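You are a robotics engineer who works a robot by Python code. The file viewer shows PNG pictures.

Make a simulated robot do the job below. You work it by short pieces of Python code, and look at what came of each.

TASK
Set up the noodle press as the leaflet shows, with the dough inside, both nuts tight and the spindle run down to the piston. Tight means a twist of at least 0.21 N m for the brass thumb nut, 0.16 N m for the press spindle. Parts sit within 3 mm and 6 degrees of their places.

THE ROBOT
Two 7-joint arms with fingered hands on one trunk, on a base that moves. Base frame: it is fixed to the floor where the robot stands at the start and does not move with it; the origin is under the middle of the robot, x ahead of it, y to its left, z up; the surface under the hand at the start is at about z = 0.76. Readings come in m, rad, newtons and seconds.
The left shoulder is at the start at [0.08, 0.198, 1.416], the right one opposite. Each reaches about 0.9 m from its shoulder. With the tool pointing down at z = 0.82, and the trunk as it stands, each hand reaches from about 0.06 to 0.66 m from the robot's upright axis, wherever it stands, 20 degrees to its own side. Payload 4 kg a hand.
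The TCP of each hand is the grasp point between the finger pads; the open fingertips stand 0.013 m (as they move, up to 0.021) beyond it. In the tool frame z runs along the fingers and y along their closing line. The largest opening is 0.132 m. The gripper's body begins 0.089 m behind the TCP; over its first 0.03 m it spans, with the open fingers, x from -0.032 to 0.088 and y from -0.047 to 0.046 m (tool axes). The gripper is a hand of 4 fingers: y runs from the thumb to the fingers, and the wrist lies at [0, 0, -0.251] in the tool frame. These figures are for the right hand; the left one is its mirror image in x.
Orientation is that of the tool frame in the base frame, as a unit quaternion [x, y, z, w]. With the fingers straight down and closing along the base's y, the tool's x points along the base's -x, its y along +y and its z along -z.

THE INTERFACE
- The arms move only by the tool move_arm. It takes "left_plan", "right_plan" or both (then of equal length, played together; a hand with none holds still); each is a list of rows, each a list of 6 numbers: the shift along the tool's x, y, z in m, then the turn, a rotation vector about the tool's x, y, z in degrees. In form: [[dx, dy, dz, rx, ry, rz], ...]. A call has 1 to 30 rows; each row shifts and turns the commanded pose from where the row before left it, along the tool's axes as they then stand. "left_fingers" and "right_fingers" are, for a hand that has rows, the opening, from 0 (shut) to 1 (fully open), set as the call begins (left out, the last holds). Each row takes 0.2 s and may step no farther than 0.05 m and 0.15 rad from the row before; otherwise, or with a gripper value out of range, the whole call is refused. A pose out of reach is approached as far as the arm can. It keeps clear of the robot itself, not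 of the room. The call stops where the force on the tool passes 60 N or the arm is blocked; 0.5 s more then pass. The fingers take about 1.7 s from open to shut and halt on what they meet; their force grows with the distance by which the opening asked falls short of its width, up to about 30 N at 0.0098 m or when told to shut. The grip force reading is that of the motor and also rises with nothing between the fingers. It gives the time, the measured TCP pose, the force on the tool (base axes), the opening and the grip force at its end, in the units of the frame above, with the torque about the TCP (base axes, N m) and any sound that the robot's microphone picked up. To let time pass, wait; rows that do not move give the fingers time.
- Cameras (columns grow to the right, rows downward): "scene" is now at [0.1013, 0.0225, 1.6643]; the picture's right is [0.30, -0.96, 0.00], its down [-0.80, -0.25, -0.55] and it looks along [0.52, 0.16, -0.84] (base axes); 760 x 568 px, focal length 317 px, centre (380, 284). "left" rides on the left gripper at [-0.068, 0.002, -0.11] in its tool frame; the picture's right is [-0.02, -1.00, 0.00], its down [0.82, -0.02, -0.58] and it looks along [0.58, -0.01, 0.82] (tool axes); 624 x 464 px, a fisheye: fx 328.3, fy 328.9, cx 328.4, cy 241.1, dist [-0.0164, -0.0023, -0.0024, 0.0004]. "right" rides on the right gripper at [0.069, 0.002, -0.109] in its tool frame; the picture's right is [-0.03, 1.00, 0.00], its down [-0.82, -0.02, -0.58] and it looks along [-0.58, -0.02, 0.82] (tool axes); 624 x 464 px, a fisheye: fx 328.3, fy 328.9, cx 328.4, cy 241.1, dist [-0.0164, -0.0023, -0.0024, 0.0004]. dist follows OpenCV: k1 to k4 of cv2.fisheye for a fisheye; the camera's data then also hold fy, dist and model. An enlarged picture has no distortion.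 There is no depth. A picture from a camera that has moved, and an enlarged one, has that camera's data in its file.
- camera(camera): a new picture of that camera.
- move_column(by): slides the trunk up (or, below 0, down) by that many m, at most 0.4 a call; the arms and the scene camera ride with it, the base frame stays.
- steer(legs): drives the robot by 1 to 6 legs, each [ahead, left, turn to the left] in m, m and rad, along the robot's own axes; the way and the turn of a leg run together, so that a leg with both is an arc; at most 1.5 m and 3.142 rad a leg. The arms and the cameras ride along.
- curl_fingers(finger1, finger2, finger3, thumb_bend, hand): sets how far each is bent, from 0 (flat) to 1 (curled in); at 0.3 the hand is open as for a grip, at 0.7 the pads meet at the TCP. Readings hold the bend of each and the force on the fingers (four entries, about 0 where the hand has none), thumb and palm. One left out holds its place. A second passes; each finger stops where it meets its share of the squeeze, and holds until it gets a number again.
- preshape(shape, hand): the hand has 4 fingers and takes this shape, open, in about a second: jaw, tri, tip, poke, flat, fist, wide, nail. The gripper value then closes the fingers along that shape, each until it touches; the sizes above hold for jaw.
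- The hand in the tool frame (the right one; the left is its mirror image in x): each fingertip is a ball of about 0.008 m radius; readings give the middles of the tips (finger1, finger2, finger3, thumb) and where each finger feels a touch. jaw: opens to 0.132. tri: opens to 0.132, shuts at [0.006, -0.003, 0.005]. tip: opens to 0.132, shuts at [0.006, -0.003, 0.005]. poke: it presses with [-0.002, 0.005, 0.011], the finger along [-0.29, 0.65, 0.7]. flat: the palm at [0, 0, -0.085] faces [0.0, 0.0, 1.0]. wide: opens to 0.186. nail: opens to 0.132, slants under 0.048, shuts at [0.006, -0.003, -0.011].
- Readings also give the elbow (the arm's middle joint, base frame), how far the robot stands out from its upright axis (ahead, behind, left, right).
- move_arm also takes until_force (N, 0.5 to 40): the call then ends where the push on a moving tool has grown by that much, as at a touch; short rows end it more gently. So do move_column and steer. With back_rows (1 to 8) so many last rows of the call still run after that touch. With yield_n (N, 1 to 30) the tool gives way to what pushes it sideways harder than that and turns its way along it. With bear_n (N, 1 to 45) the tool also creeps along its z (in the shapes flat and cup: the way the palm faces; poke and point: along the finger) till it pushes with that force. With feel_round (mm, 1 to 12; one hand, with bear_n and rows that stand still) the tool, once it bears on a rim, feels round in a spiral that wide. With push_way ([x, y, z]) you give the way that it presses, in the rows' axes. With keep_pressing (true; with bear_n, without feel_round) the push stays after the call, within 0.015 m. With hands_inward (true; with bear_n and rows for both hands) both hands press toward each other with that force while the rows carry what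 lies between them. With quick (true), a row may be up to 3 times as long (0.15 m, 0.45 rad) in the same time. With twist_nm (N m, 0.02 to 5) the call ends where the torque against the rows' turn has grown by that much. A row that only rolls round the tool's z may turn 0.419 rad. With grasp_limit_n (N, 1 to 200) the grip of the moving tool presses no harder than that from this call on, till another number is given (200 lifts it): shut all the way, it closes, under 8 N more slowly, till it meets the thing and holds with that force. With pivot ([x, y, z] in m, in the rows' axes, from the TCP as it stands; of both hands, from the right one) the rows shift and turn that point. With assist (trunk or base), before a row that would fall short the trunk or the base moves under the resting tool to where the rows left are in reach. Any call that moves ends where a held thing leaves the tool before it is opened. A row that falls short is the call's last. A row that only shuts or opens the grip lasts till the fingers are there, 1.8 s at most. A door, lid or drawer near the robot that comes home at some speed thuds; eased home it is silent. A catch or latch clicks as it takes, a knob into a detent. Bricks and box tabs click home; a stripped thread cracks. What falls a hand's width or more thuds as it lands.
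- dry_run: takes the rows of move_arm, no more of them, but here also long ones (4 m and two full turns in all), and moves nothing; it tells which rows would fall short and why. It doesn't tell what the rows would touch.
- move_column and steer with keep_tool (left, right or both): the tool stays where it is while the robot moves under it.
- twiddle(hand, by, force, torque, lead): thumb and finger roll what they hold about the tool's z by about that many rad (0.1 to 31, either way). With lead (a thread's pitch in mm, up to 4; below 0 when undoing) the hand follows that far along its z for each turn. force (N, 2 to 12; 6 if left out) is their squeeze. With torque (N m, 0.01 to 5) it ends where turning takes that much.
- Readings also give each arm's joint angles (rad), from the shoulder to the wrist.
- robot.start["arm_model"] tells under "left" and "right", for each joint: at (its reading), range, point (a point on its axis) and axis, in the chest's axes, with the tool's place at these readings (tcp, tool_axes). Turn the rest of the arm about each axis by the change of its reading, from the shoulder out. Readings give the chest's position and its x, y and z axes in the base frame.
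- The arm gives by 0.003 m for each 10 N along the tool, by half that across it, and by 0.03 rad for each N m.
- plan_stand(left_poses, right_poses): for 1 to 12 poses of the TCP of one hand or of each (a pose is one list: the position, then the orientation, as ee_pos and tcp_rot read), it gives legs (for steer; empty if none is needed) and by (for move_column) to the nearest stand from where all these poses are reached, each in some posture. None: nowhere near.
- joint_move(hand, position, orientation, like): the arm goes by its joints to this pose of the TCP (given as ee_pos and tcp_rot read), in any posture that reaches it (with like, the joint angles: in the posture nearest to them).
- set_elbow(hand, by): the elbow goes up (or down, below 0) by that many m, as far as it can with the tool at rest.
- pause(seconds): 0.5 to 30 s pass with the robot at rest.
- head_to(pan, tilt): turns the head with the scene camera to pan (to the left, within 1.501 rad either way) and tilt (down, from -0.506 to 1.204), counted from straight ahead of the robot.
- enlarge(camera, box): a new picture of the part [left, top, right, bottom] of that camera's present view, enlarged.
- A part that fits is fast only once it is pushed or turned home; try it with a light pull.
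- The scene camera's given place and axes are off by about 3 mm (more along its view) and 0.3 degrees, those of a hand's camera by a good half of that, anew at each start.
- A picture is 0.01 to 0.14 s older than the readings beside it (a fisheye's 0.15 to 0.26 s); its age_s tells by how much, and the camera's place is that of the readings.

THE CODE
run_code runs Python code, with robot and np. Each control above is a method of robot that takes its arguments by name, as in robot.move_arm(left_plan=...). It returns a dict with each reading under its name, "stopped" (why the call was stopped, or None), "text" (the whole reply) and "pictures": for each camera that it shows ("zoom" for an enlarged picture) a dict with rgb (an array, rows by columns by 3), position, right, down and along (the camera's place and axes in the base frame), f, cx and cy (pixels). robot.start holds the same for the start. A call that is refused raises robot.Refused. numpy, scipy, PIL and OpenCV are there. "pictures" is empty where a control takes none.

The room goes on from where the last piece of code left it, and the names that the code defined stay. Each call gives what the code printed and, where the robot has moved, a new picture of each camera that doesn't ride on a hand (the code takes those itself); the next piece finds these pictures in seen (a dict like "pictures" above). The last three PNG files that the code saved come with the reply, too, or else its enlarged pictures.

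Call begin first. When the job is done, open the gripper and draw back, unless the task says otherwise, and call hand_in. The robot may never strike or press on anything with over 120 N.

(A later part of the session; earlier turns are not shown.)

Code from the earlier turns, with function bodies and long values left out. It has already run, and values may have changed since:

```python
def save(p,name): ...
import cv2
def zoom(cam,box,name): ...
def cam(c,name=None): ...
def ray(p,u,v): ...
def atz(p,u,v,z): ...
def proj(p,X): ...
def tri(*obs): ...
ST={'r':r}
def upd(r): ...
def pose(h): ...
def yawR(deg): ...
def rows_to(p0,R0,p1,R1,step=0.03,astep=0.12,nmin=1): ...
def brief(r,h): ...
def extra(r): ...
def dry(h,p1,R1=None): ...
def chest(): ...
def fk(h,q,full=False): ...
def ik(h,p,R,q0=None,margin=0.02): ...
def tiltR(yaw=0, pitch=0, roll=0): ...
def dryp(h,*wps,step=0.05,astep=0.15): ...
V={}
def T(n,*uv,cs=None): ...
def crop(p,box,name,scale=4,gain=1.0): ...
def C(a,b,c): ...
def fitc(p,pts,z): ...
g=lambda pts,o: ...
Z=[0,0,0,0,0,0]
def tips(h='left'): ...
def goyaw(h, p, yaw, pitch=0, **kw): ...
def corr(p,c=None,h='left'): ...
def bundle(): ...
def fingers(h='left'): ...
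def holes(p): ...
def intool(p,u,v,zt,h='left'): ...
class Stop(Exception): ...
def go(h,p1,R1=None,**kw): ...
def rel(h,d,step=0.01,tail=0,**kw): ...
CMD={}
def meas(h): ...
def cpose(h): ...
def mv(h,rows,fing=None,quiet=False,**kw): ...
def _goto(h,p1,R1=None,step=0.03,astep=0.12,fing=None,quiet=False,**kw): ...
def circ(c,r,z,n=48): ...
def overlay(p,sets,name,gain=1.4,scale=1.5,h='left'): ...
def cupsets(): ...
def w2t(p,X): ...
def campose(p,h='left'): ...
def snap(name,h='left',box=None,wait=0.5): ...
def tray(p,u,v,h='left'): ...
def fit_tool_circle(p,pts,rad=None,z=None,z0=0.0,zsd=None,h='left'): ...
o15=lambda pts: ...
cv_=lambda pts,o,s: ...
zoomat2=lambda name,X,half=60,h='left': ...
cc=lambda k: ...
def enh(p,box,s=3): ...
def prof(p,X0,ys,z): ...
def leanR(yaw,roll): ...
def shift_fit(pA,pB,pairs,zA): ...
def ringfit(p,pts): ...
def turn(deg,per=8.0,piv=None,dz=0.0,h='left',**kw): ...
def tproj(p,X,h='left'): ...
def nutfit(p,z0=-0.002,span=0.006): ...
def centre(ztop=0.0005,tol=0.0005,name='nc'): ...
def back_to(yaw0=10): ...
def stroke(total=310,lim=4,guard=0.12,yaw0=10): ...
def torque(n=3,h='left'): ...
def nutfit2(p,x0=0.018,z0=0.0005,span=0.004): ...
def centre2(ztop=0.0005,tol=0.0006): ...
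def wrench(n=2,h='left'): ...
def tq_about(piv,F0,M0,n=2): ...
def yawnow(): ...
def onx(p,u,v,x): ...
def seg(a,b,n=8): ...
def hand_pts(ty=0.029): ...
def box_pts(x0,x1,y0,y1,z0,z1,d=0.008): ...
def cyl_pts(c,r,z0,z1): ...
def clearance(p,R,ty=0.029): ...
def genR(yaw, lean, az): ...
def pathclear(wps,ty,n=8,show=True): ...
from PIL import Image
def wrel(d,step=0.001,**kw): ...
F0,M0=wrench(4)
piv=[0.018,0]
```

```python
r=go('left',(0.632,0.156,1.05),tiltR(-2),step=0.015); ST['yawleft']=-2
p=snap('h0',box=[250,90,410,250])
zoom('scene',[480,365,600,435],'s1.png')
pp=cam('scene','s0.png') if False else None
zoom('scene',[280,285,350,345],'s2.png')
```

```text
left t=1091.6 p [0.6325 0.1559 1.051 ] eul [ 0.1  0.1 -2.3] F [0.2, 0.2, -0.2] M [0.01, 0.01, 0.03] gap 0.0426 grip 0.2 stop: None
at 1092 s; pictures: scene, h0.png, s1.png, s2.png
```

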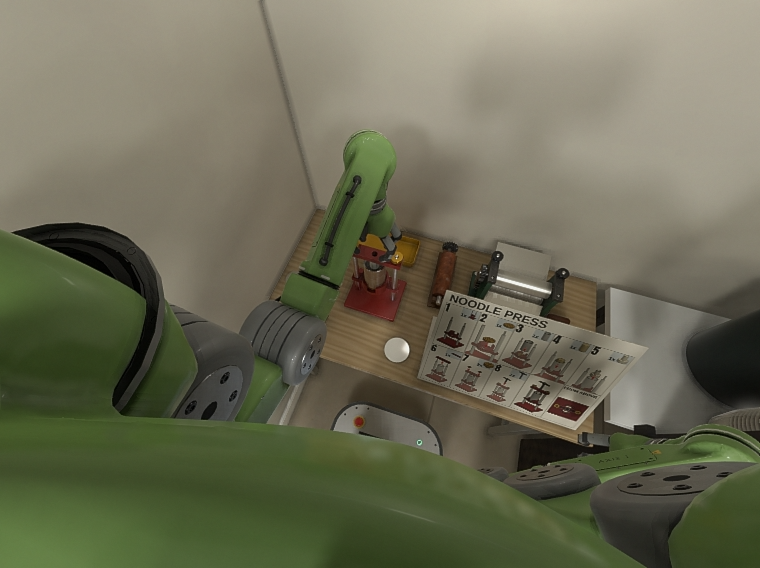

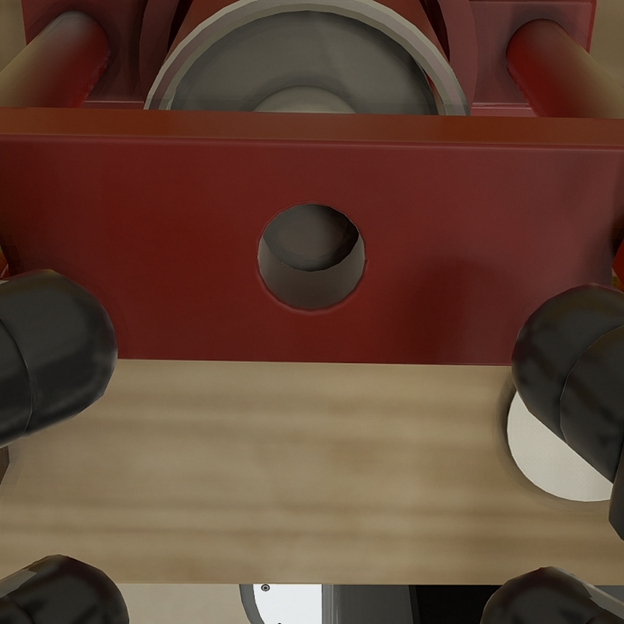

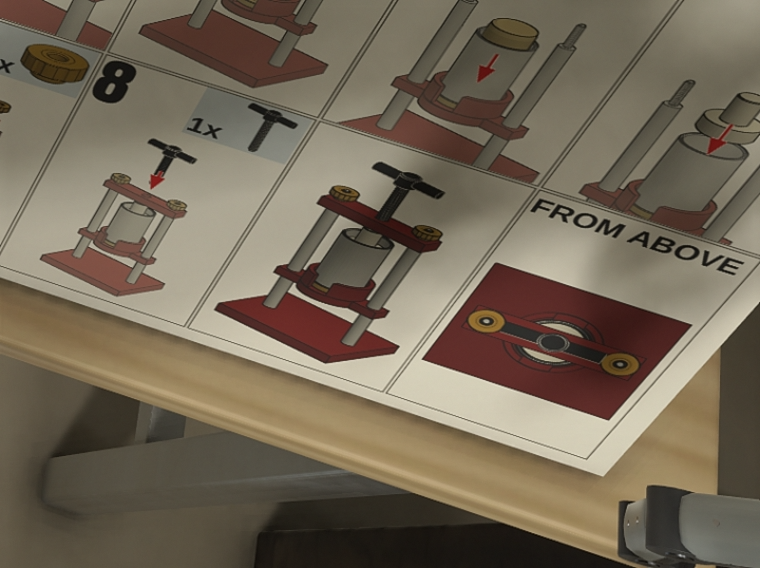

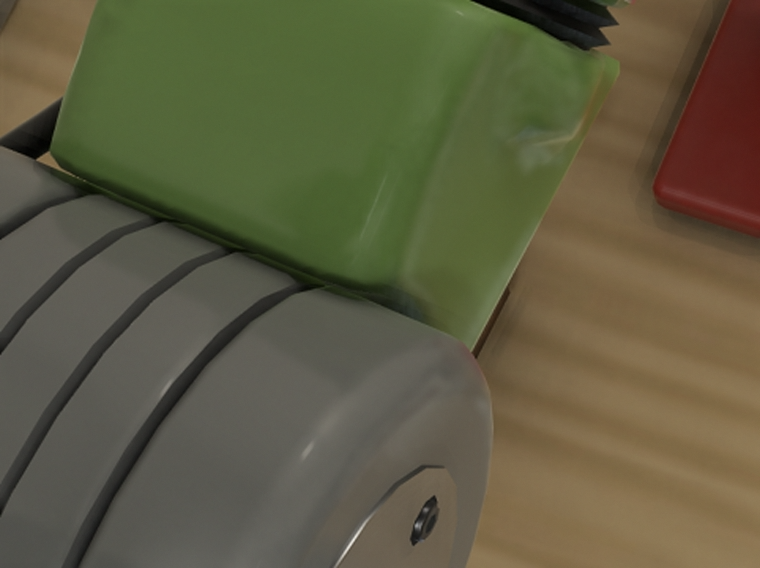

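```python
p=V['h0']; print(atz(corr(p),312,257,1.002), atz(corr(p),258,257,1.002), atz(corr(p),366,258,1.002))
for dx in (0,0.04,0.08,0.12,0.16):
    for z in (1.08,1.10,1.12,1.14):
        print(dx,z,end=' '); dryp('left',((0.646+dx,0.155,z),tiltR(-2)))
r=ST['r']; print([k for k in r.keys()])
```

```text
[0.6461 0.1548 1.002 ] [0.6462 0.1624 1.002 ] [0.6458 0.1471 1.002 ]
0 1.08 1 every row is in reach
0 1.1 2 every row is in reach
0 1.12 2 left hand would fall short: row 2 (row 2: joint 3, 6 at its end (1 is at the shoulder); short by 0.004 m and 0.0 rad; no clear posture reaches the last pose from here; it does with the base 0.0 m ahead and 0.1 to the left; it does with the tool turned by [-0.262, 0.017, 0.0] rad about the base axes; with assist the robot looks for a place from which the rows are in reach)
0 1.14 2 left hand would fall short: row 2 (row 2: joint 3, 6 at its end (1 is at the shoulder); short by 0.027 m and 0.0 rad; no clear posture reaches the last pose from here; it does with the base -0.071 m ahead and 0.071 to the left; it does with the tool turned by [0.175, -0.192, 0.0] rad about the base axes; with assist the robot looks for a place from which the rows are in reach)
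0.04 1.08 2 every row is in reach
0.04 1.1 2 every row is in reach
0.04 1.12 2 every row is in reach
0.04 1.14 3 every row is in reach
0.08 1.08 2 every row is in reach
0.08 1.1 3 every row is in reach
0.08 1.12 3 every row is in reach
0.08 1.14 3 every row is in reach
0.12 1.08 3 every row is in reach
0.12 1.1 3 every row is in reach
0.12 1.12 4 every row is in reach
0.12 1.14 4 every row is in reach
0.16 1.08 4 every row is in reach
0.16 1.1 4 every row is in reach
0.16 1.12 4 every row is in reach
0.16 1.14 4 every row is in reach
['stopped', 'text', 'time', 'left_ee_pos', 'left_tcp_rot', 'left_wrist_force', 'left_mean force', 'left_moment', 'left_finger_gap', 'left_grip_force', 'left_shape', 'left_bend', 'left_finger forces', 'left_fingertips', 'left_joint angles', 'left_elbow', 'right_ee_pos', 'right_tcp_rot', 'right_wrist_force', 'right_mean force', 'right_moment', 'right_finger_gap', 'right_grip_force', 'right_shape', 'right_bend', 'right_finger forces', 'right_fingertips', 'right_joint angles', 'right_elbow', 'trunk travel left (down, up)', 'robot x, y, heading', 'stands out', 'chest position', 'chest axes', 'head pan, tilt', 'stops so far', 'pictures']
at 1092 s; pictures: scene
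```

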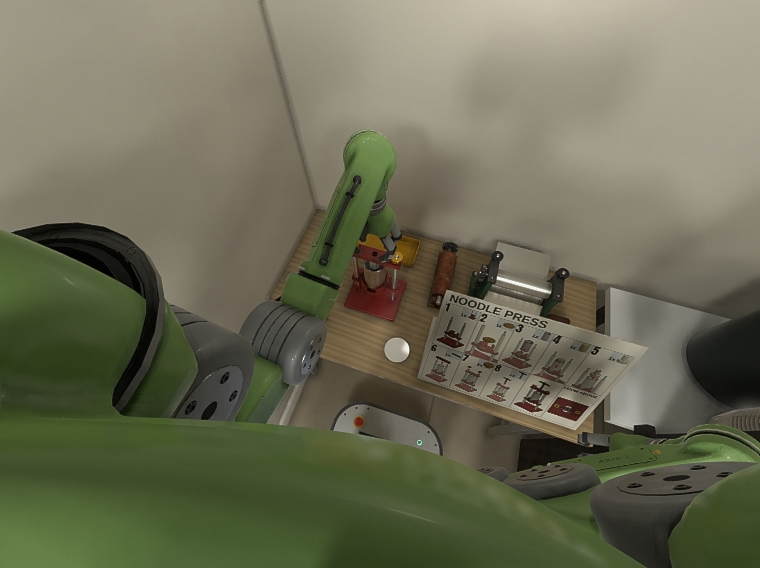

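```python
HOLE=np.array([0.6461,0.1548])
r=ST['r']; print(r['stands out'],r['right_elbow'],r['right_ee_pos'],r['left_elbow'],r['trunk travel left (down, up)'],r['robot x, y, heading'])
r=upd(robot.steer(legs=[[-0.09,0,0]])); print(r['text'][:600]); CMD.clear()
print(r['robot x, y, heading'],r['left_ee_pos'],r['right_ee_pos'])
```

```text
[0.565, 0.275, 0.275, 0.471] [0.217, -0.1564, 1.0819] [0.3607, -0.4056, 0.9446] [0.3334, 0.186, 1.2236] [-0.829, 0.011] [0.1639, 0.0005, -0.002]
time: 1093.8
left_ee_pos: [0.5378, 0.1575, 1.0523]
left_tcp_rot: [0.02, 1.0, 0.001, -0.001]
left_wrist_force: [-0.3, 0.1, -0.1]
left_moment: [0.02, 0.0, 0.02]
left_finger_gap: 0.0426
left_grip_force: 0.1
left_shape: jaw
left_bend: [0.57, 0.57, 0.57, 0.57]
left_finger forces: [0.1, 0.0, 0.0, 0.0, 0.0, 0.0]
left_fingertips: [[-0.0177, 0.0294, 0.0055], [0.0186, 0.0298, 0.0042], [0.0174, -0.0296, 0.0051], [-0.0175, -0.0303, 0.0059]]
left_joint angles: [-0.106, -0.449, 1.559, 0.829, 1.009, -2.532, 2.644]
left_elbow: [0.2432, 0.1888, 1.2257]
right_ee_pos: [0.2696, -0.4052, 0.9459]
right_tcp_rot: [-0
[0.0689, 0.0018, -0.004] [0.5378, 0.1575, 1.0523] [0.2696, -0.4052, 0.9459]
at 1094 s; pictures: scene
```

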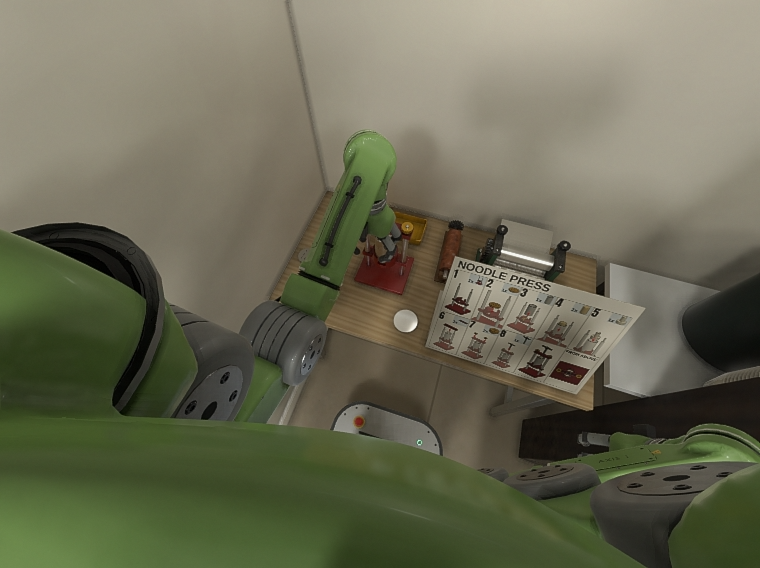

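```python
SP=np.array([0.5113,0.3029])
W=[((0.50,0.22,1.03),tiltR(-2)),((0.51,0.29,0.93),tiltR(-2))]
assert dryp('left',*W)
r=go('left',*W[0],step=0.02,fing=0.5); r=go('left',*W[1],step=0.02)
p=snap('p0'); uv=proj(corr(p),np.r_[SP,0.85])[0];print(uv,r['left_elbow'])
p=snap('p1',box=[int(uv[0]-110),max(0,int(uv[1]-130)),int(uv[0]+110),int(uv[1]+90)])
```

```text
5 every row is in reach
left t=1095.1 p [0.5022 0.2198 1.0287] eul [ 0.   0.  -2.4] F [-0.2, 0.2, -0.2] M [0.02, 0.0, -0.02] gap 0.0655 grip 0.1 stop: None
left t=1097.6 p [0.513  0.2887 0.9289] eul [ 0.1 -0.1 -1.8] F [0.4, 0.7, -0.2] M [-0.01, -0.03, 0.01] gap 0.0658 grip 0.1 stop: None
[304.025  155.4811] [0.2128, 0.2124, 1.159]
at 1099 s; pictures: scene, p0.png, p1.png
```

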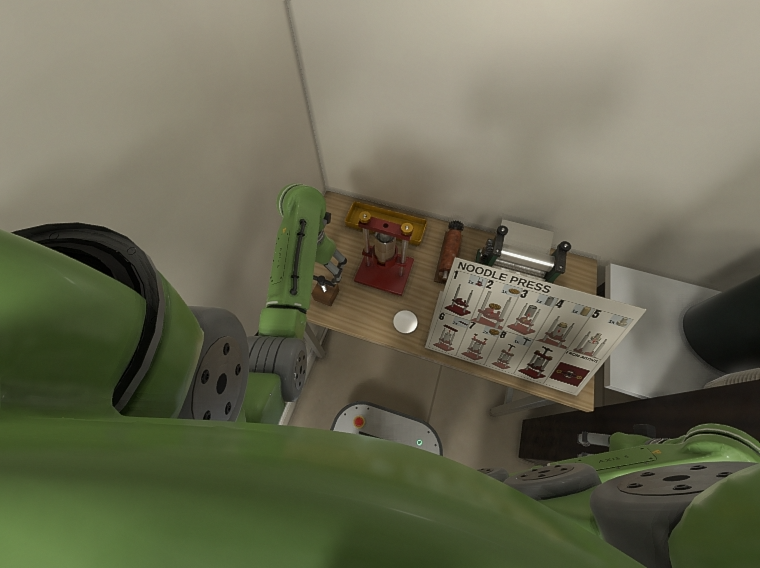

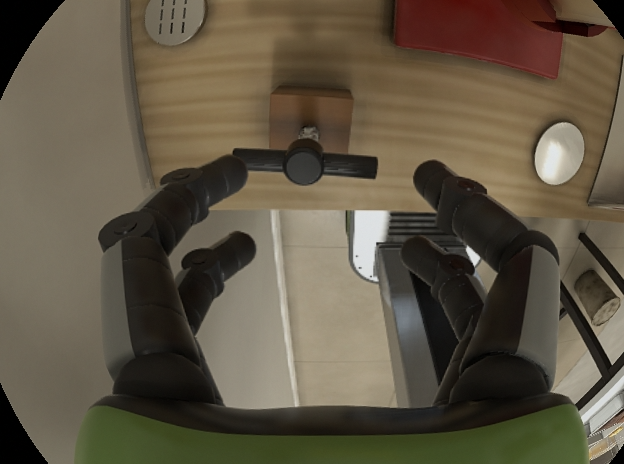

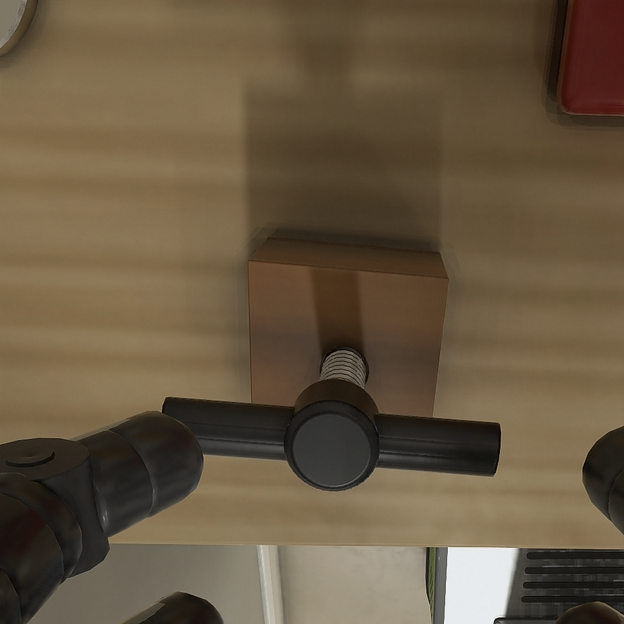

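```python
r=go('left',(0.565,0.305,0.905),tiltR(-2),step=0.015)
p=snap('p2'); uv=proj(corr(p),np.r_[SP,0.83])[0];print(uv)
p=snap('p3',box=[int(uv[0]-100),max(0,int(uv[1]-100)),int(uv[0]+100),int(uv[1]+100)])
```

```text
left t=1099.9 p [0.5676 0.3036 0.9042] eul [-0.   0.1 -1.8] F [0.5, -1.5, 0.7] M [-0.02, 0.03, 0.02] gap 0.0658 grip 0.0 stop: None
[331.077  237.2647]
at 1101 s; pictures: scene, p2.png, p3.png
```

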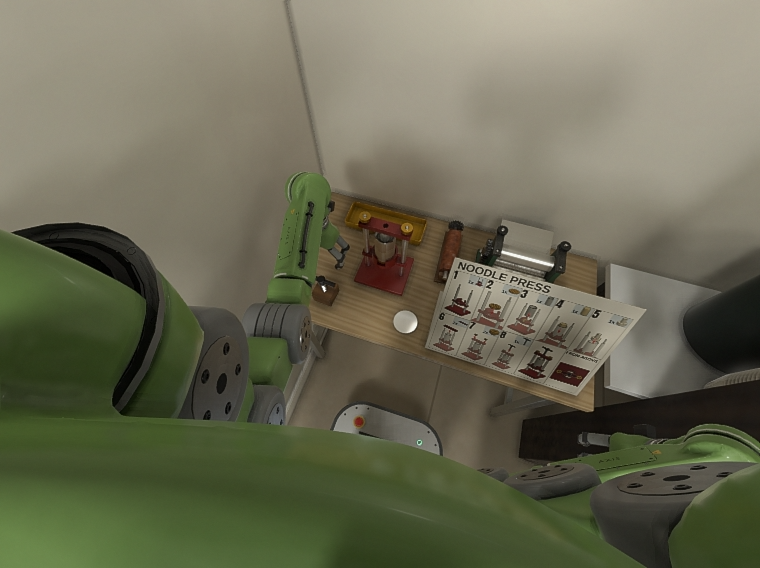

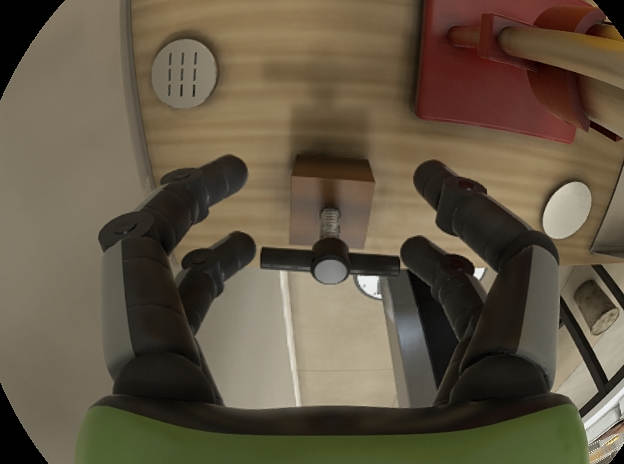

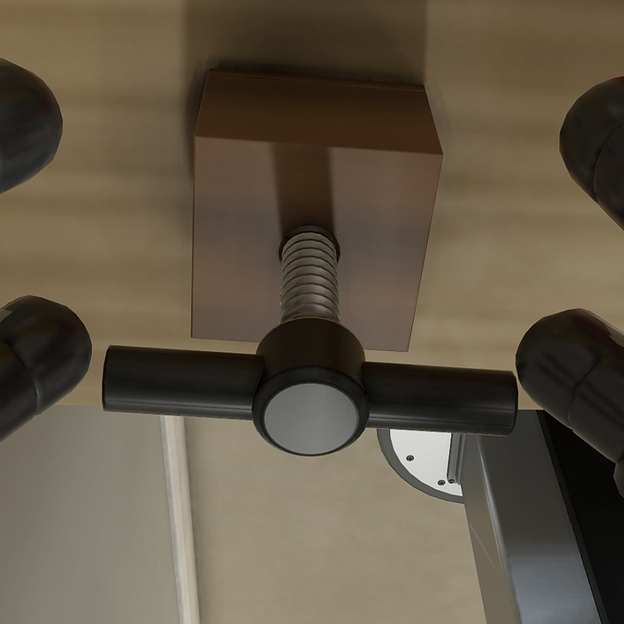

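```python
A,B=cc('p1'),cc('p3')
def T2(a,b):
    o1,d1=ray(A,*a);o2,d2=ray(B,*b)
    M=np.array([d1,-d2]).T; t=np.linalg.lstsq(M,o2-o1,rcond=None)[0]
    x1=o1+d1*t[0];x2=o2+d2*t[1];return (x1+x2)/2,np.linalg.norm(x1-x2)
print('hub top',T2((331,450),(310,419)))
print('left end',T2((163,424),(105,379)))
print('right end',T2((498,449),(516,403)))
print('block hole',T2((344,372),(310,252)))
print('block corners',T2((248,261),(194,136)),T2((448,278),(443,154)))
for a,b,z in (((285,440),(379,444),0.859),((322,372),(367,375),0.805),((220,401),(219,454),0.853),((450,419),(448,472),0.853)):
    print(np.linalg.norm(atz(A,*a,z)-atz(A,*b,z)))
```

```text
hub top (array([0.5084, 0.3028, 0.8642]), np.float64(0.0010469399967262952))
left end (array([0.5126, 0.347 , 0.8556]), np.float64(0.00017496814720022267))
right end (array([0.5047, 0.2582, 0.8553]), np.float64(0.0002614030905227296))
block hole (array([0.5073, 0.3026, 0.7948]), np.float64(0.000536343416157445))
block corners (array([0.5417, 0.3309, 0.7959]), np.float64(0.001047316282119515)) (array([0.5364, 0.2691, 0.7964]), np.float64(0.0008007814137275998))
0.024675591914609576
0.014498923327993492
0.014902086049787336
0.015184357568610717
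at 1101 s; pictures: none, as the robot has not moved
```

```python
SP=np.array([0.5086,0.3027])
W=[((0.52,0.303,0.92),tiltR(-20)),(np.r_[SP,0.91],tiltR(-95.1)),(np.r_[SP,0.885],tiltR(-95.1))]
assert dryp('left',*W)
r=go('left',*W[0],step=0.02,fing=0.3); r=go('left',*W[1],step=0.02,astep=0.1); r=go('left',*W[2],step=0.008); ST['yawleft']=-95.1
p=snap('p4',box=[240,70,420,330])
```

```text
13 every row is in reach
left t=1102.0 p [0.5214 0.3038 0.9197] eul [ -0.1   0.1 -20.3] F [-0.6, -0.2, -0.5] M [-0.02, 0.03, -0.02] gap 0.0361 grip 0.0 stop: None
left t=1105.2 p [0.5098 0.3011 0.9098] eul [ -0.    0.2 -95.1] F [-0.5, 0.0, -0.5] M [-0.02, 0.03, 0.01] gap 0.0394 grip 0.1 stop: None
left t=1106.4 p [0.5073 0.3026 0.8845] eul [ -0.2  -0.1 -95.1] F [1.0, 0.0, -0.2] M [0.03, -0.03, 0.0] gap 0.0394 grip 0.1 stop: None
at 1107 s; pictures: scene, p4.png
```

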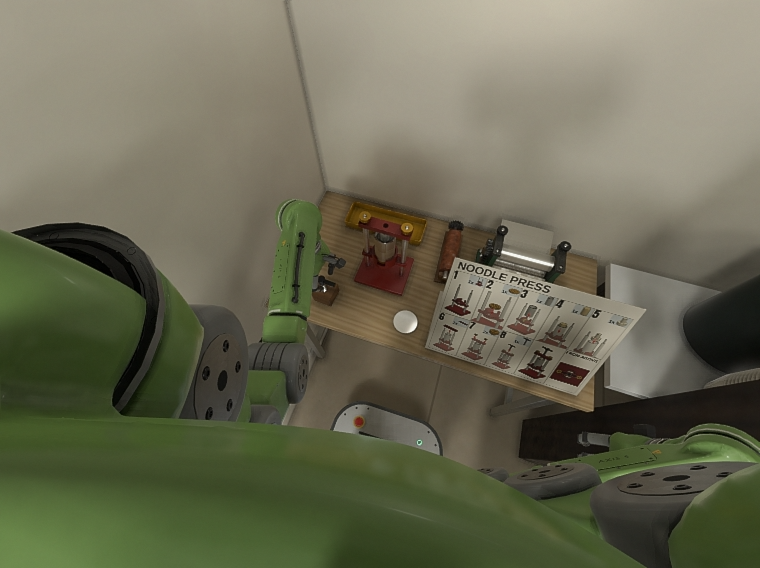

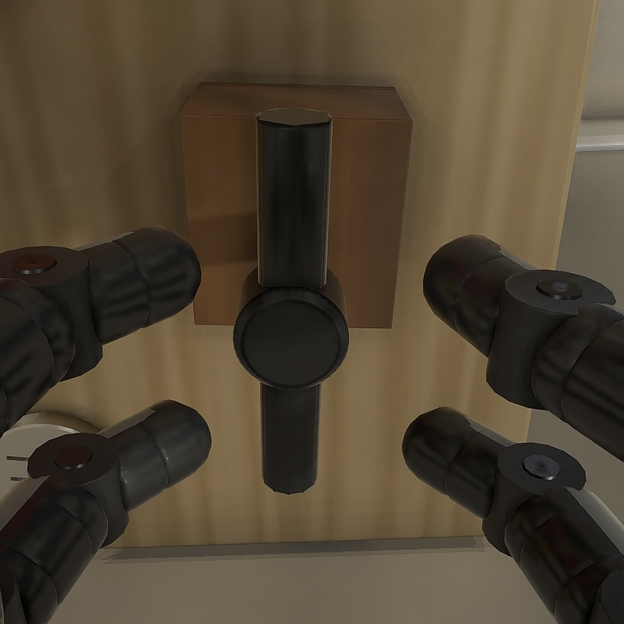

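```python
zt=p['tcp'][0][2]-0.864
c=intool(p,291,339,zt); print(c,p['tcp'][0], p['tcp'][0]+p['tcp'][1].apply(c))
e1=intool(p,295,118,zt+0.0085);e2=intool(p,290,480,zt+0.0085);print(e1,e2,np.degrees(np.arctan2(e2[1]-e1[1],e2[0]-e1[0])))
r=rel('left',[c[0],c[1],0.010],0.004)
r=rel('left',[0,0,zt+0.0085-0.005-0.010],0.003,until_force=3)
p=snap('p5',box=[250,150,410,310])
print(p['tcp'][0])
```

```text
[0.0032 0.0041 0.0223] [0.5087 0.3028 0.8863] [0.513  0.3056 0.864 ]
[-0.0396  0.0039  0.0308] [0.0496 0.0041 0.0308] 0.14045838092081306
left t=1107.8 p [0.5134 0.306  0.8755] eul [ -0.2  -0.1 -95.1] F [-0.2, 0.6, -0.2] M [0.01, 0.0, -0.01] gap 0.0394 grip 0.0 stop: None
left t=1109.5 p [0.5128 0.3052 0.8587] eul [ -0.2  -0.1 -95.1] F [0.1, 0.6, 0.8] M [-0.01, -0.01, 0.01] gap 0.0394 grip 0.0 stop: None
[0.513  0.3046 0.859 ]
at 1110 s; pictures: scene, p5.png
```

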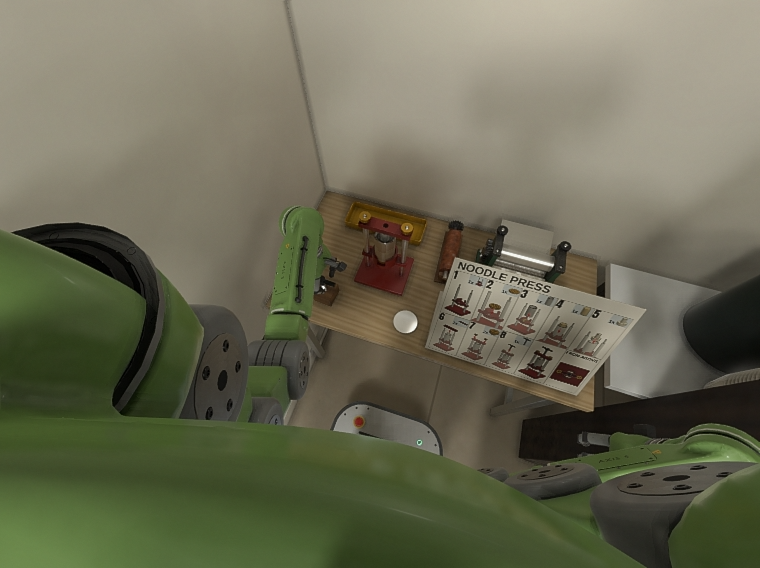

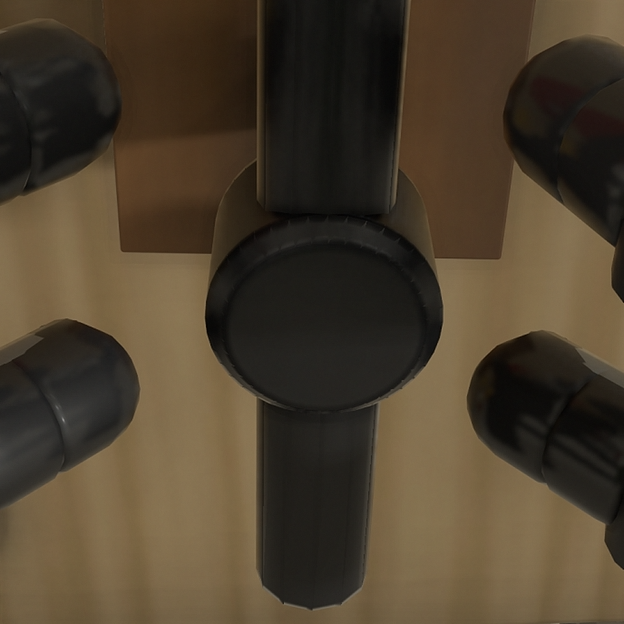

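```python
print(tri((cc('p1'),331,450),(cc('p3'),310,419),(cc('p4'),291,339),(cc('p5'),324,324)))
p=V['p5']
for zt in (-0.009,-0.007,-0.005,-0.003):
    a=intool(p,206,312,zt+.002);b=intool(p,443,312,zt+.002);print(zt,intool(p,324,324,zt),np.linalg.norm(a-b))
for k,pts in (('p1',((285,440),(379,444))),('p3',((252,410),(369,412))),('p4',((233,338),(349,338)))):
    print(k,[round(float(np.linalg.norm(atz(cc(k),*pts[0],z)-atz(cc(k),*pts[1],z))),4) for z in (0.860,0.862,0.864,0.866)])
print([round(float(np.linalg.norm(atz(cc('p5'),206,312,z)-atz(cc('p5'),443,312,z))),4) for z in (0.860,0.862,0.864,0.866)])
```

```text
(array([0.5118, 0.3026, 0.8692]), [1.34, 0.96, 0.83, 0.26])
-0.009 [-0.0015 -0.0012 -0.009 ] 0.024371649052459067
-0.007 [-0.0001 -0.0013 -0.007 ] 0.024835942751545232
-0.005 [ 0.0012 -0.0014 -0.005 ] 0.025300236450631394
-0.003 [ 0.0025 -0.0014 -0.003 ] 0.02576453014971756
p1 [0.0245, 0.0243, 0.024, 0.0237]
p3 [0.025, 0.0247, 0.0243, 0.024]
p4 [0.0256, 0.0252, 0.0248, 0.0245]
[0.0258, 0.0253, 0.0248, 0.0244]
at 1110 s; pictures: none, as the robot has not moved
```

```python
r=rel('left',[-0.002,-0.0012,-0.006],0.002,tail=1)
p=snap('p6',box=[250,150,410,310]); print(p['tcp'][0])
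def hubover(p,c,name='o.png'):
    q=corr(p);P,R=p['tcp'];im=np.clip(np.array(p['rgb']).astype(float)*1.8,0,255).astype('uint8')
    for rad,dz in ((0.012,0.002),(0.010,0)):
        uv=proj(q,P+R.apply(circ(np.array(c)+[0,0,dz],rad,c[2]+dz,36)))
        for u,v in uv: cv2.circle(im,(int(round(u)),int(round(v))),1,(0,255,0),-1)
    Image.fromarray(im).save(name)
hubover(p,[0,0,-0.004])
```

```text
left t=1111.3 p [0.5118 0.3037 0.8667] eul [ -0.2  -0.1 -95.1] F [0.0, -0.1, 0.0] M [0.01, -0.01, 0.05] gap 0.0394 grip 0.0 stop: None
[0.5126 0.3036 0.8659]
at 1112 s; pictures: scene, p6.png, o.png
```

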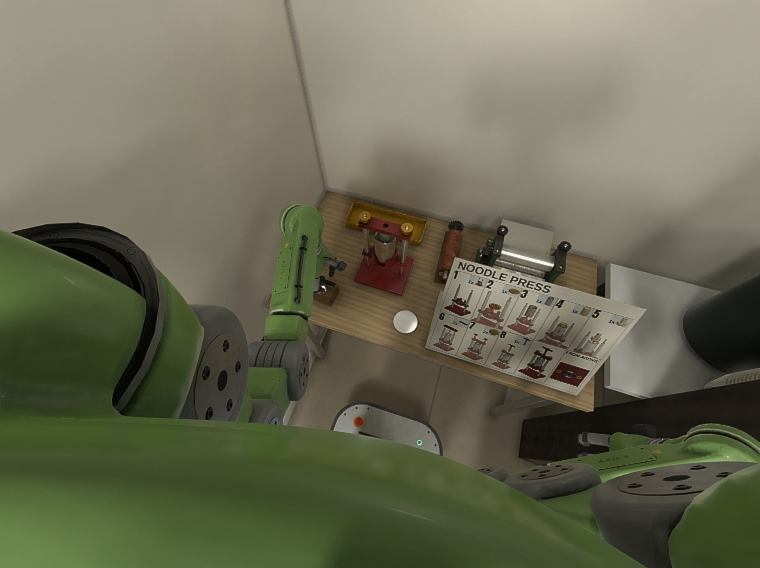

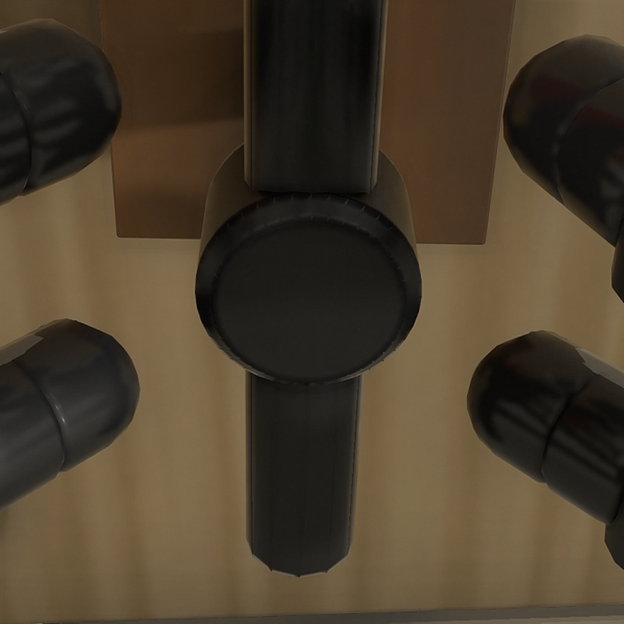

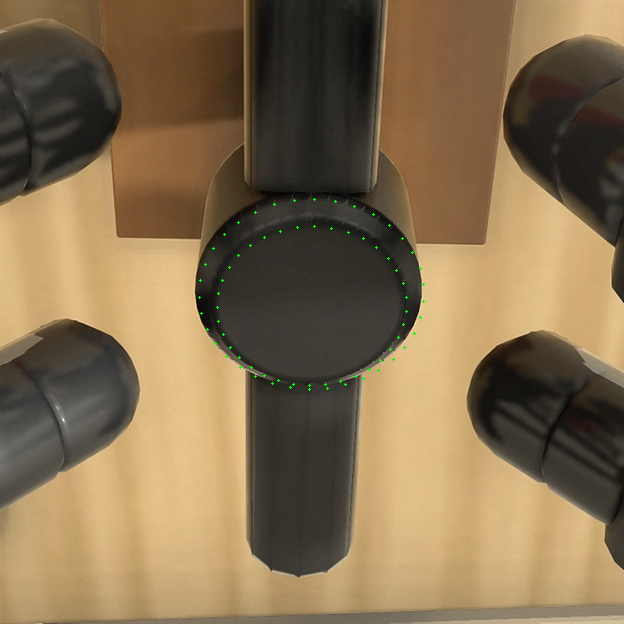

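```python
r=rel('left',[0,0.0002,0.001],0.001,tail=1,quiet=True)
F0,M0=wrench(3)
r=mv('left',[Z]*8,0.0,grasp_limit_n=5)
print(fingers())
p=snap('p7',box=[250,150,410,310]); hubover(p,[0,0,-0.004])
```

```text
left t=1117.4 p [0.5106 0.3029 0.8634] eul [ -0.2  -0.1 -95.1] F [0.2, -0.2, -0.6] M [-0.01, 0.01, 0.03] gap 0.0107 grip 4.9 stop: None
 forces [4.2, 4.5, 4.6, 0.0, 3.9, 0.1] bend [0.68, 0.67, 0.67, 0.66] tips [[-0.0184, 0.0119, 0.0053], [0.0177, 0.0122, 0.0045], [0.0182, -0.0122, 0.0051], [-0.0183, -0.0145, 0.0044]] touch [[-0.0181, 0.0056, 0.004], [0.0189, 0.0071, 0.0037], [0.0186, -0.0071, 0.0039], [-0.0198, -0.0086, 0.0038]]
None
at 1118 s; pictures: scene, p7.png, o.png
```

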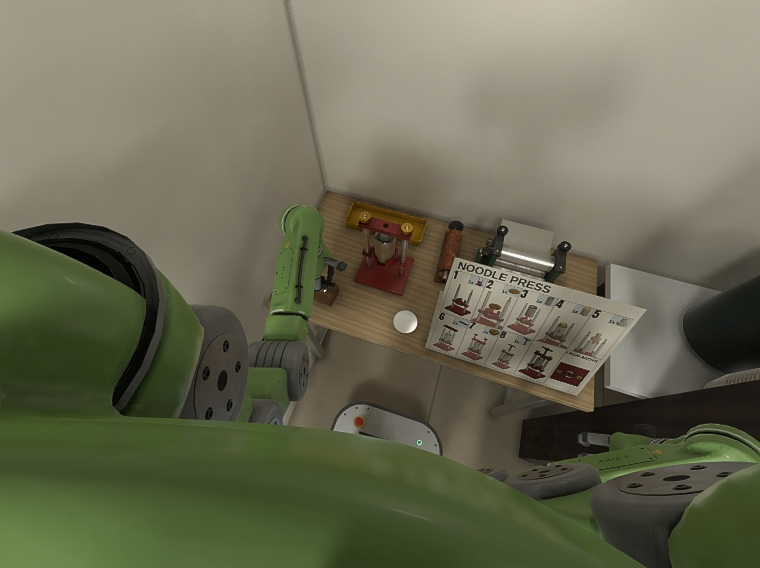

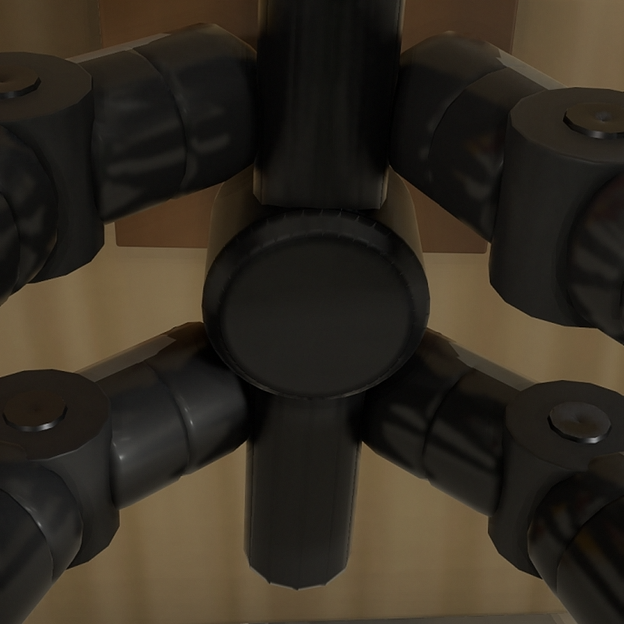

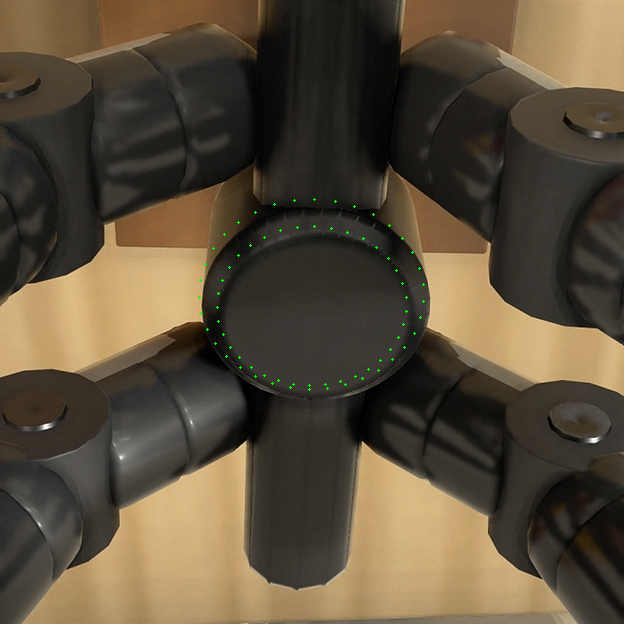

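```python
r=mv('left',[Z]*4,0.2,quiet=True)
r=rel('left',[0.0,-0.0003,-0.0016],0.001,tail=1)
p=snap('p8',box=[250,150,410,310]); hubover(p,[0,0,-0.004],'o1.png')
r=mv('left',[Z]*8,0.0,grasp_limit_n=5)
print(fingers())
p=snap('p7',box=[250,150,410,310]); hubover(p,[0,0,-0.004])
```

```text
left t=1120.4 p [0.512  0.3027 0.8664] eul [ -0.2  -0.1 -95.1] F [0.7, -1.0, 0.3] M [-0.02, -0.01, 0.04] gap 0.0252 grip 0.1 stop: None
left t=1123.1 p [0.5122 0.3026 0.8659] eul [ -0.2  -0.1 -95.1] F [0.3, -0.2, 0.8] M [0.01, -0.04, -0.01] gap 0.0093 grip 5.3 stop: None
 forces [4.9, 5.3, 5.4, 0.0, 4.8, 0.0] bend [0.67, 0.67, 0.67, 0.67] tips [[-0.018, 0.0122, 0.0045], [0.0182, 0.0131, 0.005], [0.0176, -0.0118, 0.0056], [-0.018, -0.013, 0.0055]] touch [[-0.0181, 0.0072, 0.0041], [0.0177, 0.0074, 0.005], [0.0191, -0.0063, 0.0046], [-0.0179, -0.0063, 0.0051]]
None
at 1124 s; pictures: scene, o1.png, p7.png, o.png
```

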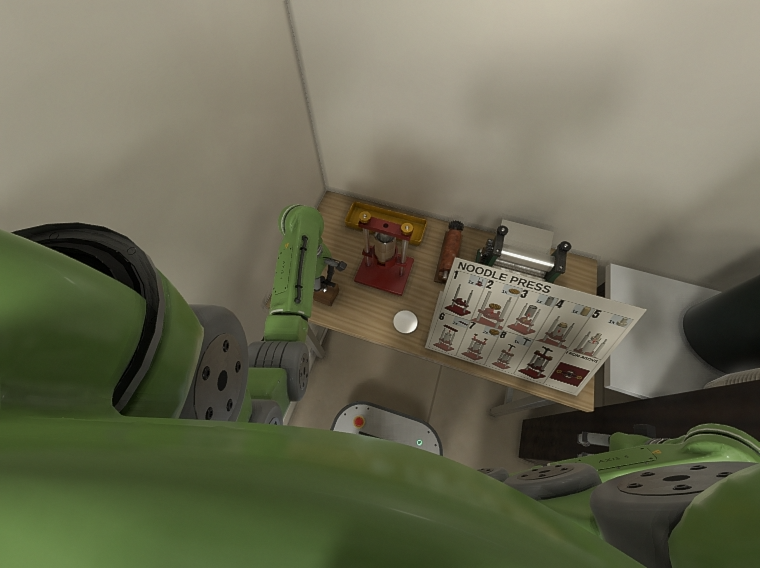

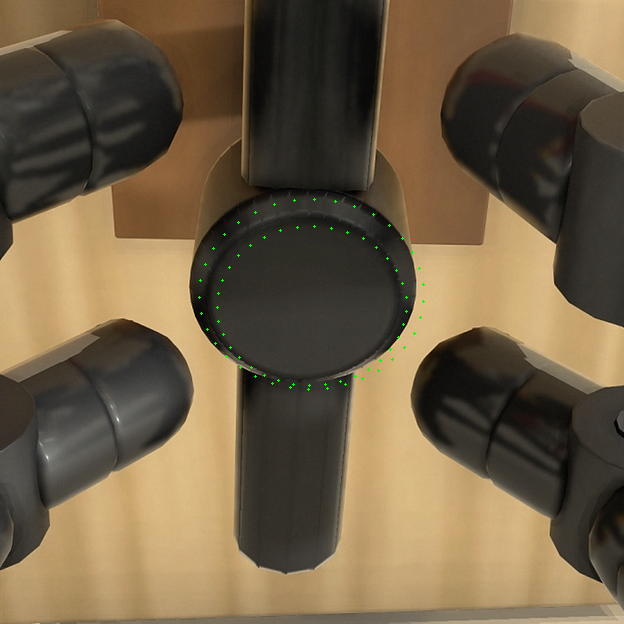

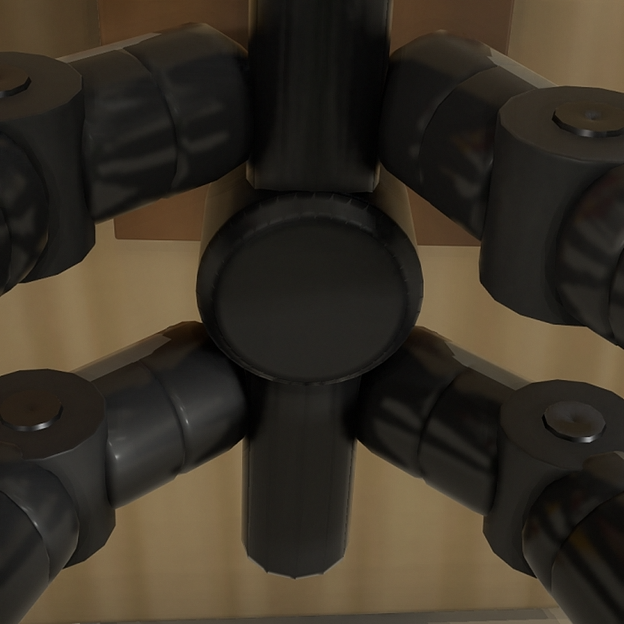

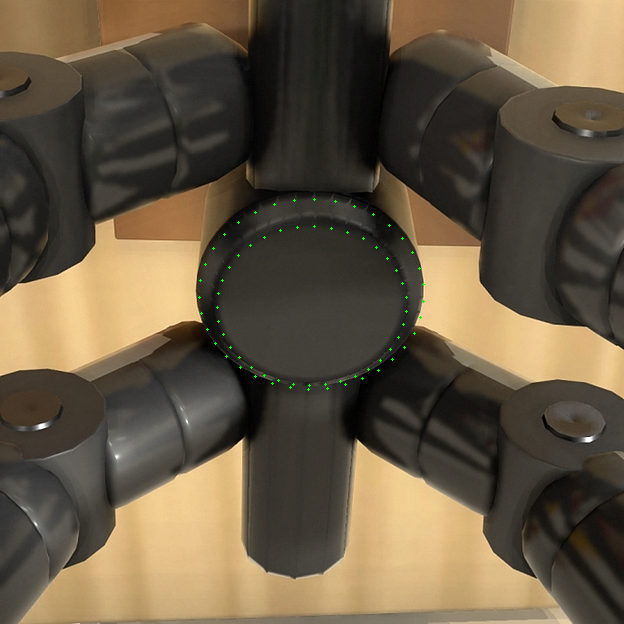

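```python
r=mv('left',[Z]*5,0.0,grasp_limit_n=12,quiet=True)
r=rel('left',[0,0,-0.02],0.003,until_force=6)
print(wrench(3)[0]-F0)
z1=zoom('scene',[295,255,365,315],'s1.png')
if not r['stopped']:
    r=rel('left',[0,0,-0.04],0.004,until_force=6)
print(wrench(3)[0]-F0); print(fingers())
z2=zoom('scene',[295,245,365,305],'s2.png')
p=snap('p9',box=[230,70,430,310])
```

```text
left t=1126.8 p [0.5126 0.3035 0.885 ] eul [ -0.2  -0.1 -95.1] F [-0.6, -0.1, -1.2] M [-0.01, -0.02, 0.0] gap 0.0093 grip 11.7 stop: None
[-0.4667 -0.4667 -0.4   ]
left t=1131.1 p [0.5118 0.3045 0.9261] eul [ -0.2  -0.1 -95.1] F [-0.2, 0.8, -1.7] M [0.01, -0.01, 0.01] gap 0.0091 grip 12.1 stop: None
[ 0.7    -0.1    -0.9333]
 forces [10.8, 10.5, 10.4, 0.1, 10.7, 0.1] bend [0.68, 0.67, 0.68, 0.67] tips [[-0.0178, 0.0121, 0.0054], [0.0182, 0.0119, 0.0047], [0.0179, -0.0122, 0.0057], [-0.0179, -0.0124, 0.0047]] touch [[-0.0184, 0.0073, 0.0038], [0.0176, 0.0068, 0.0039], [0.0186, -0.007, 0.0037], [-0.0184, -0.0074, 0.004]]
None
at 1133 s; pictures: scene, s1.png, s2.png, p9.png
```

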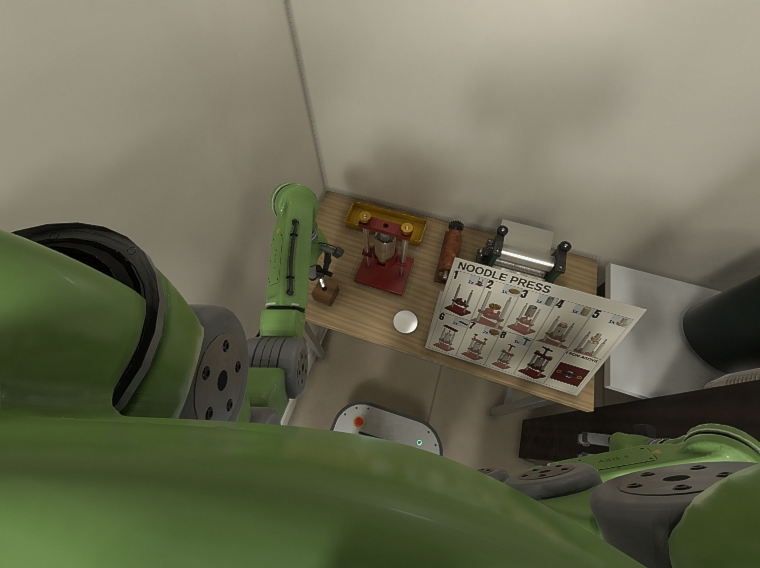

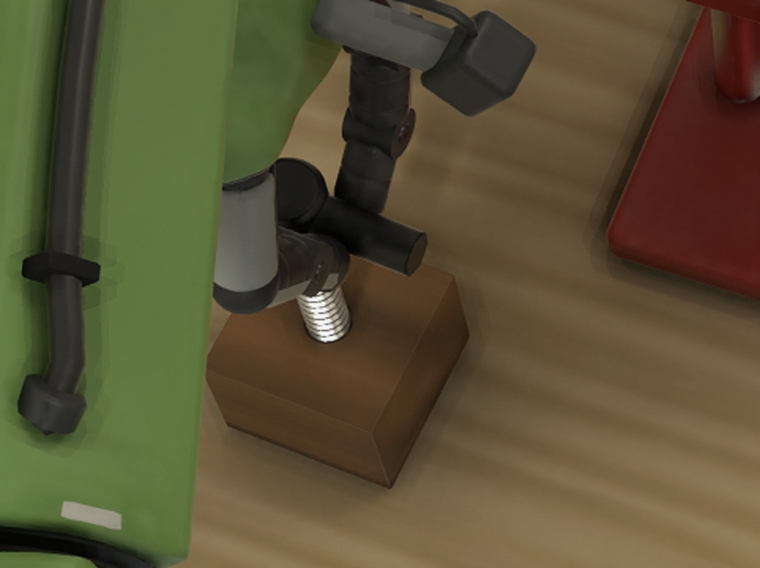

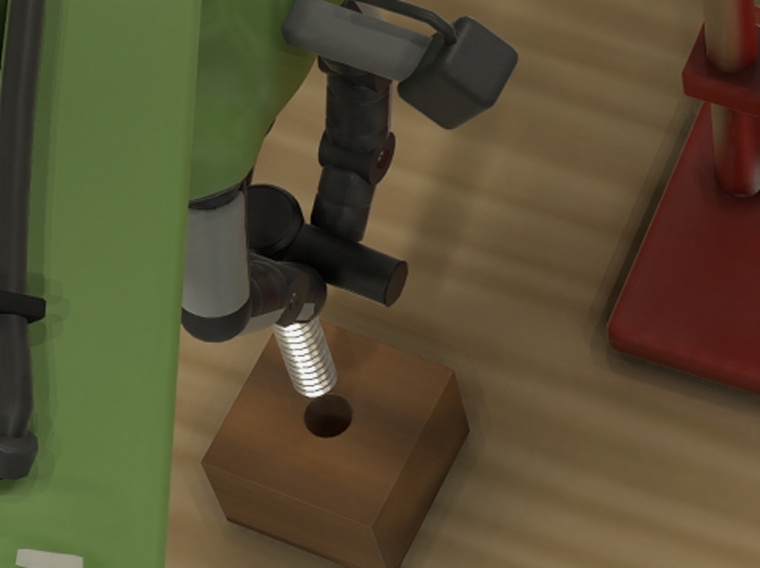

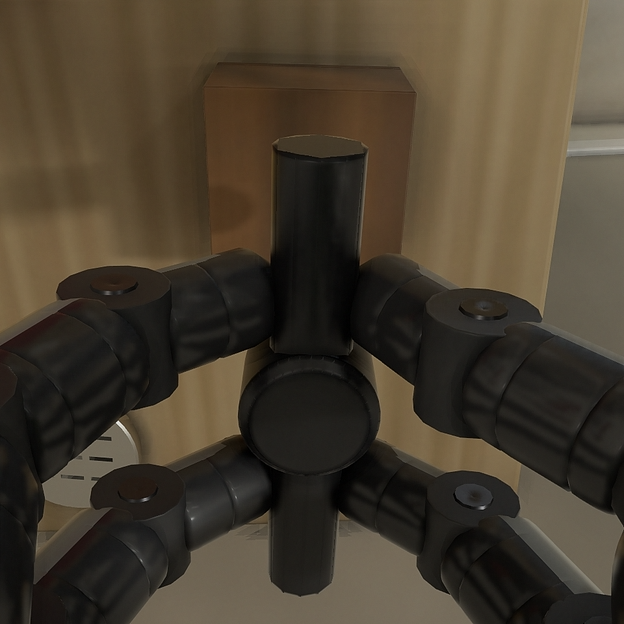

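```python
H0=atz(z2,329,416,0.799); print('hole by scene',H0)
o,d=ray(z2,314,381)
zs=np.linspace(0.79,0.85,61); pts=np.array([o+d*(z-o[2])/d[2] for z in zs]); i=np.argmin(np.linalg.norm(pts[:,:2]-H0[:2],axis=1)); print(pts[i], meas('left')[0][2]-pts[i][2])
W=[((0.52,0.29,0.99),tiltR(-95.1)),((0.55,0.17,1.03),tiltR(-92))]
assert dryp('left',*W)
r=go('left',*W[0],step=0.012); r=go('left',*W[1],step=0.012); ST['yawleft']=-92
print(r['left_joint angles'])
uv=proj(seen['scene'],[0.55,0.17,0.93]) ; print(uv)
pS=cam('scene','s0.png'); u,v=proj(pS,[0.55,0.17,0.96])[0]
z3=zoom('scene',[int(u-40),int(v-35),int(u+40),int(v+25)],'s1.png')
```

```text
hole by scene [0.5178 0.3032 0.799 ]
[0.5175 0.3039 0.824 ] 0.10200000000000009
5 every row is in reach
left t=1135.0 p [0.5196 0.2919 0.9905] eul [ -0.2  -0.  -95.1] F [-0.9, -0.3, -1.1] M [-0.01, 0.03, 0.02] gap 0.0091 grip 11.8 stop: None
left t=1138.2 p [0.5513 0.168  1.0307] eul [  0.1  -0.2 -91.9] F [0.4, -0.2, -1.1] M [-0.05, 0.01, 0.0] gap 0.0091 grip 12.2 stop: None
[-0.07, -0.354, 1.335, 0.984, 1.049, -2.578, 1.084]
[[368.3929 270.0099]]
at 1138 s; pictures: scene, s0.png, s1.png
```

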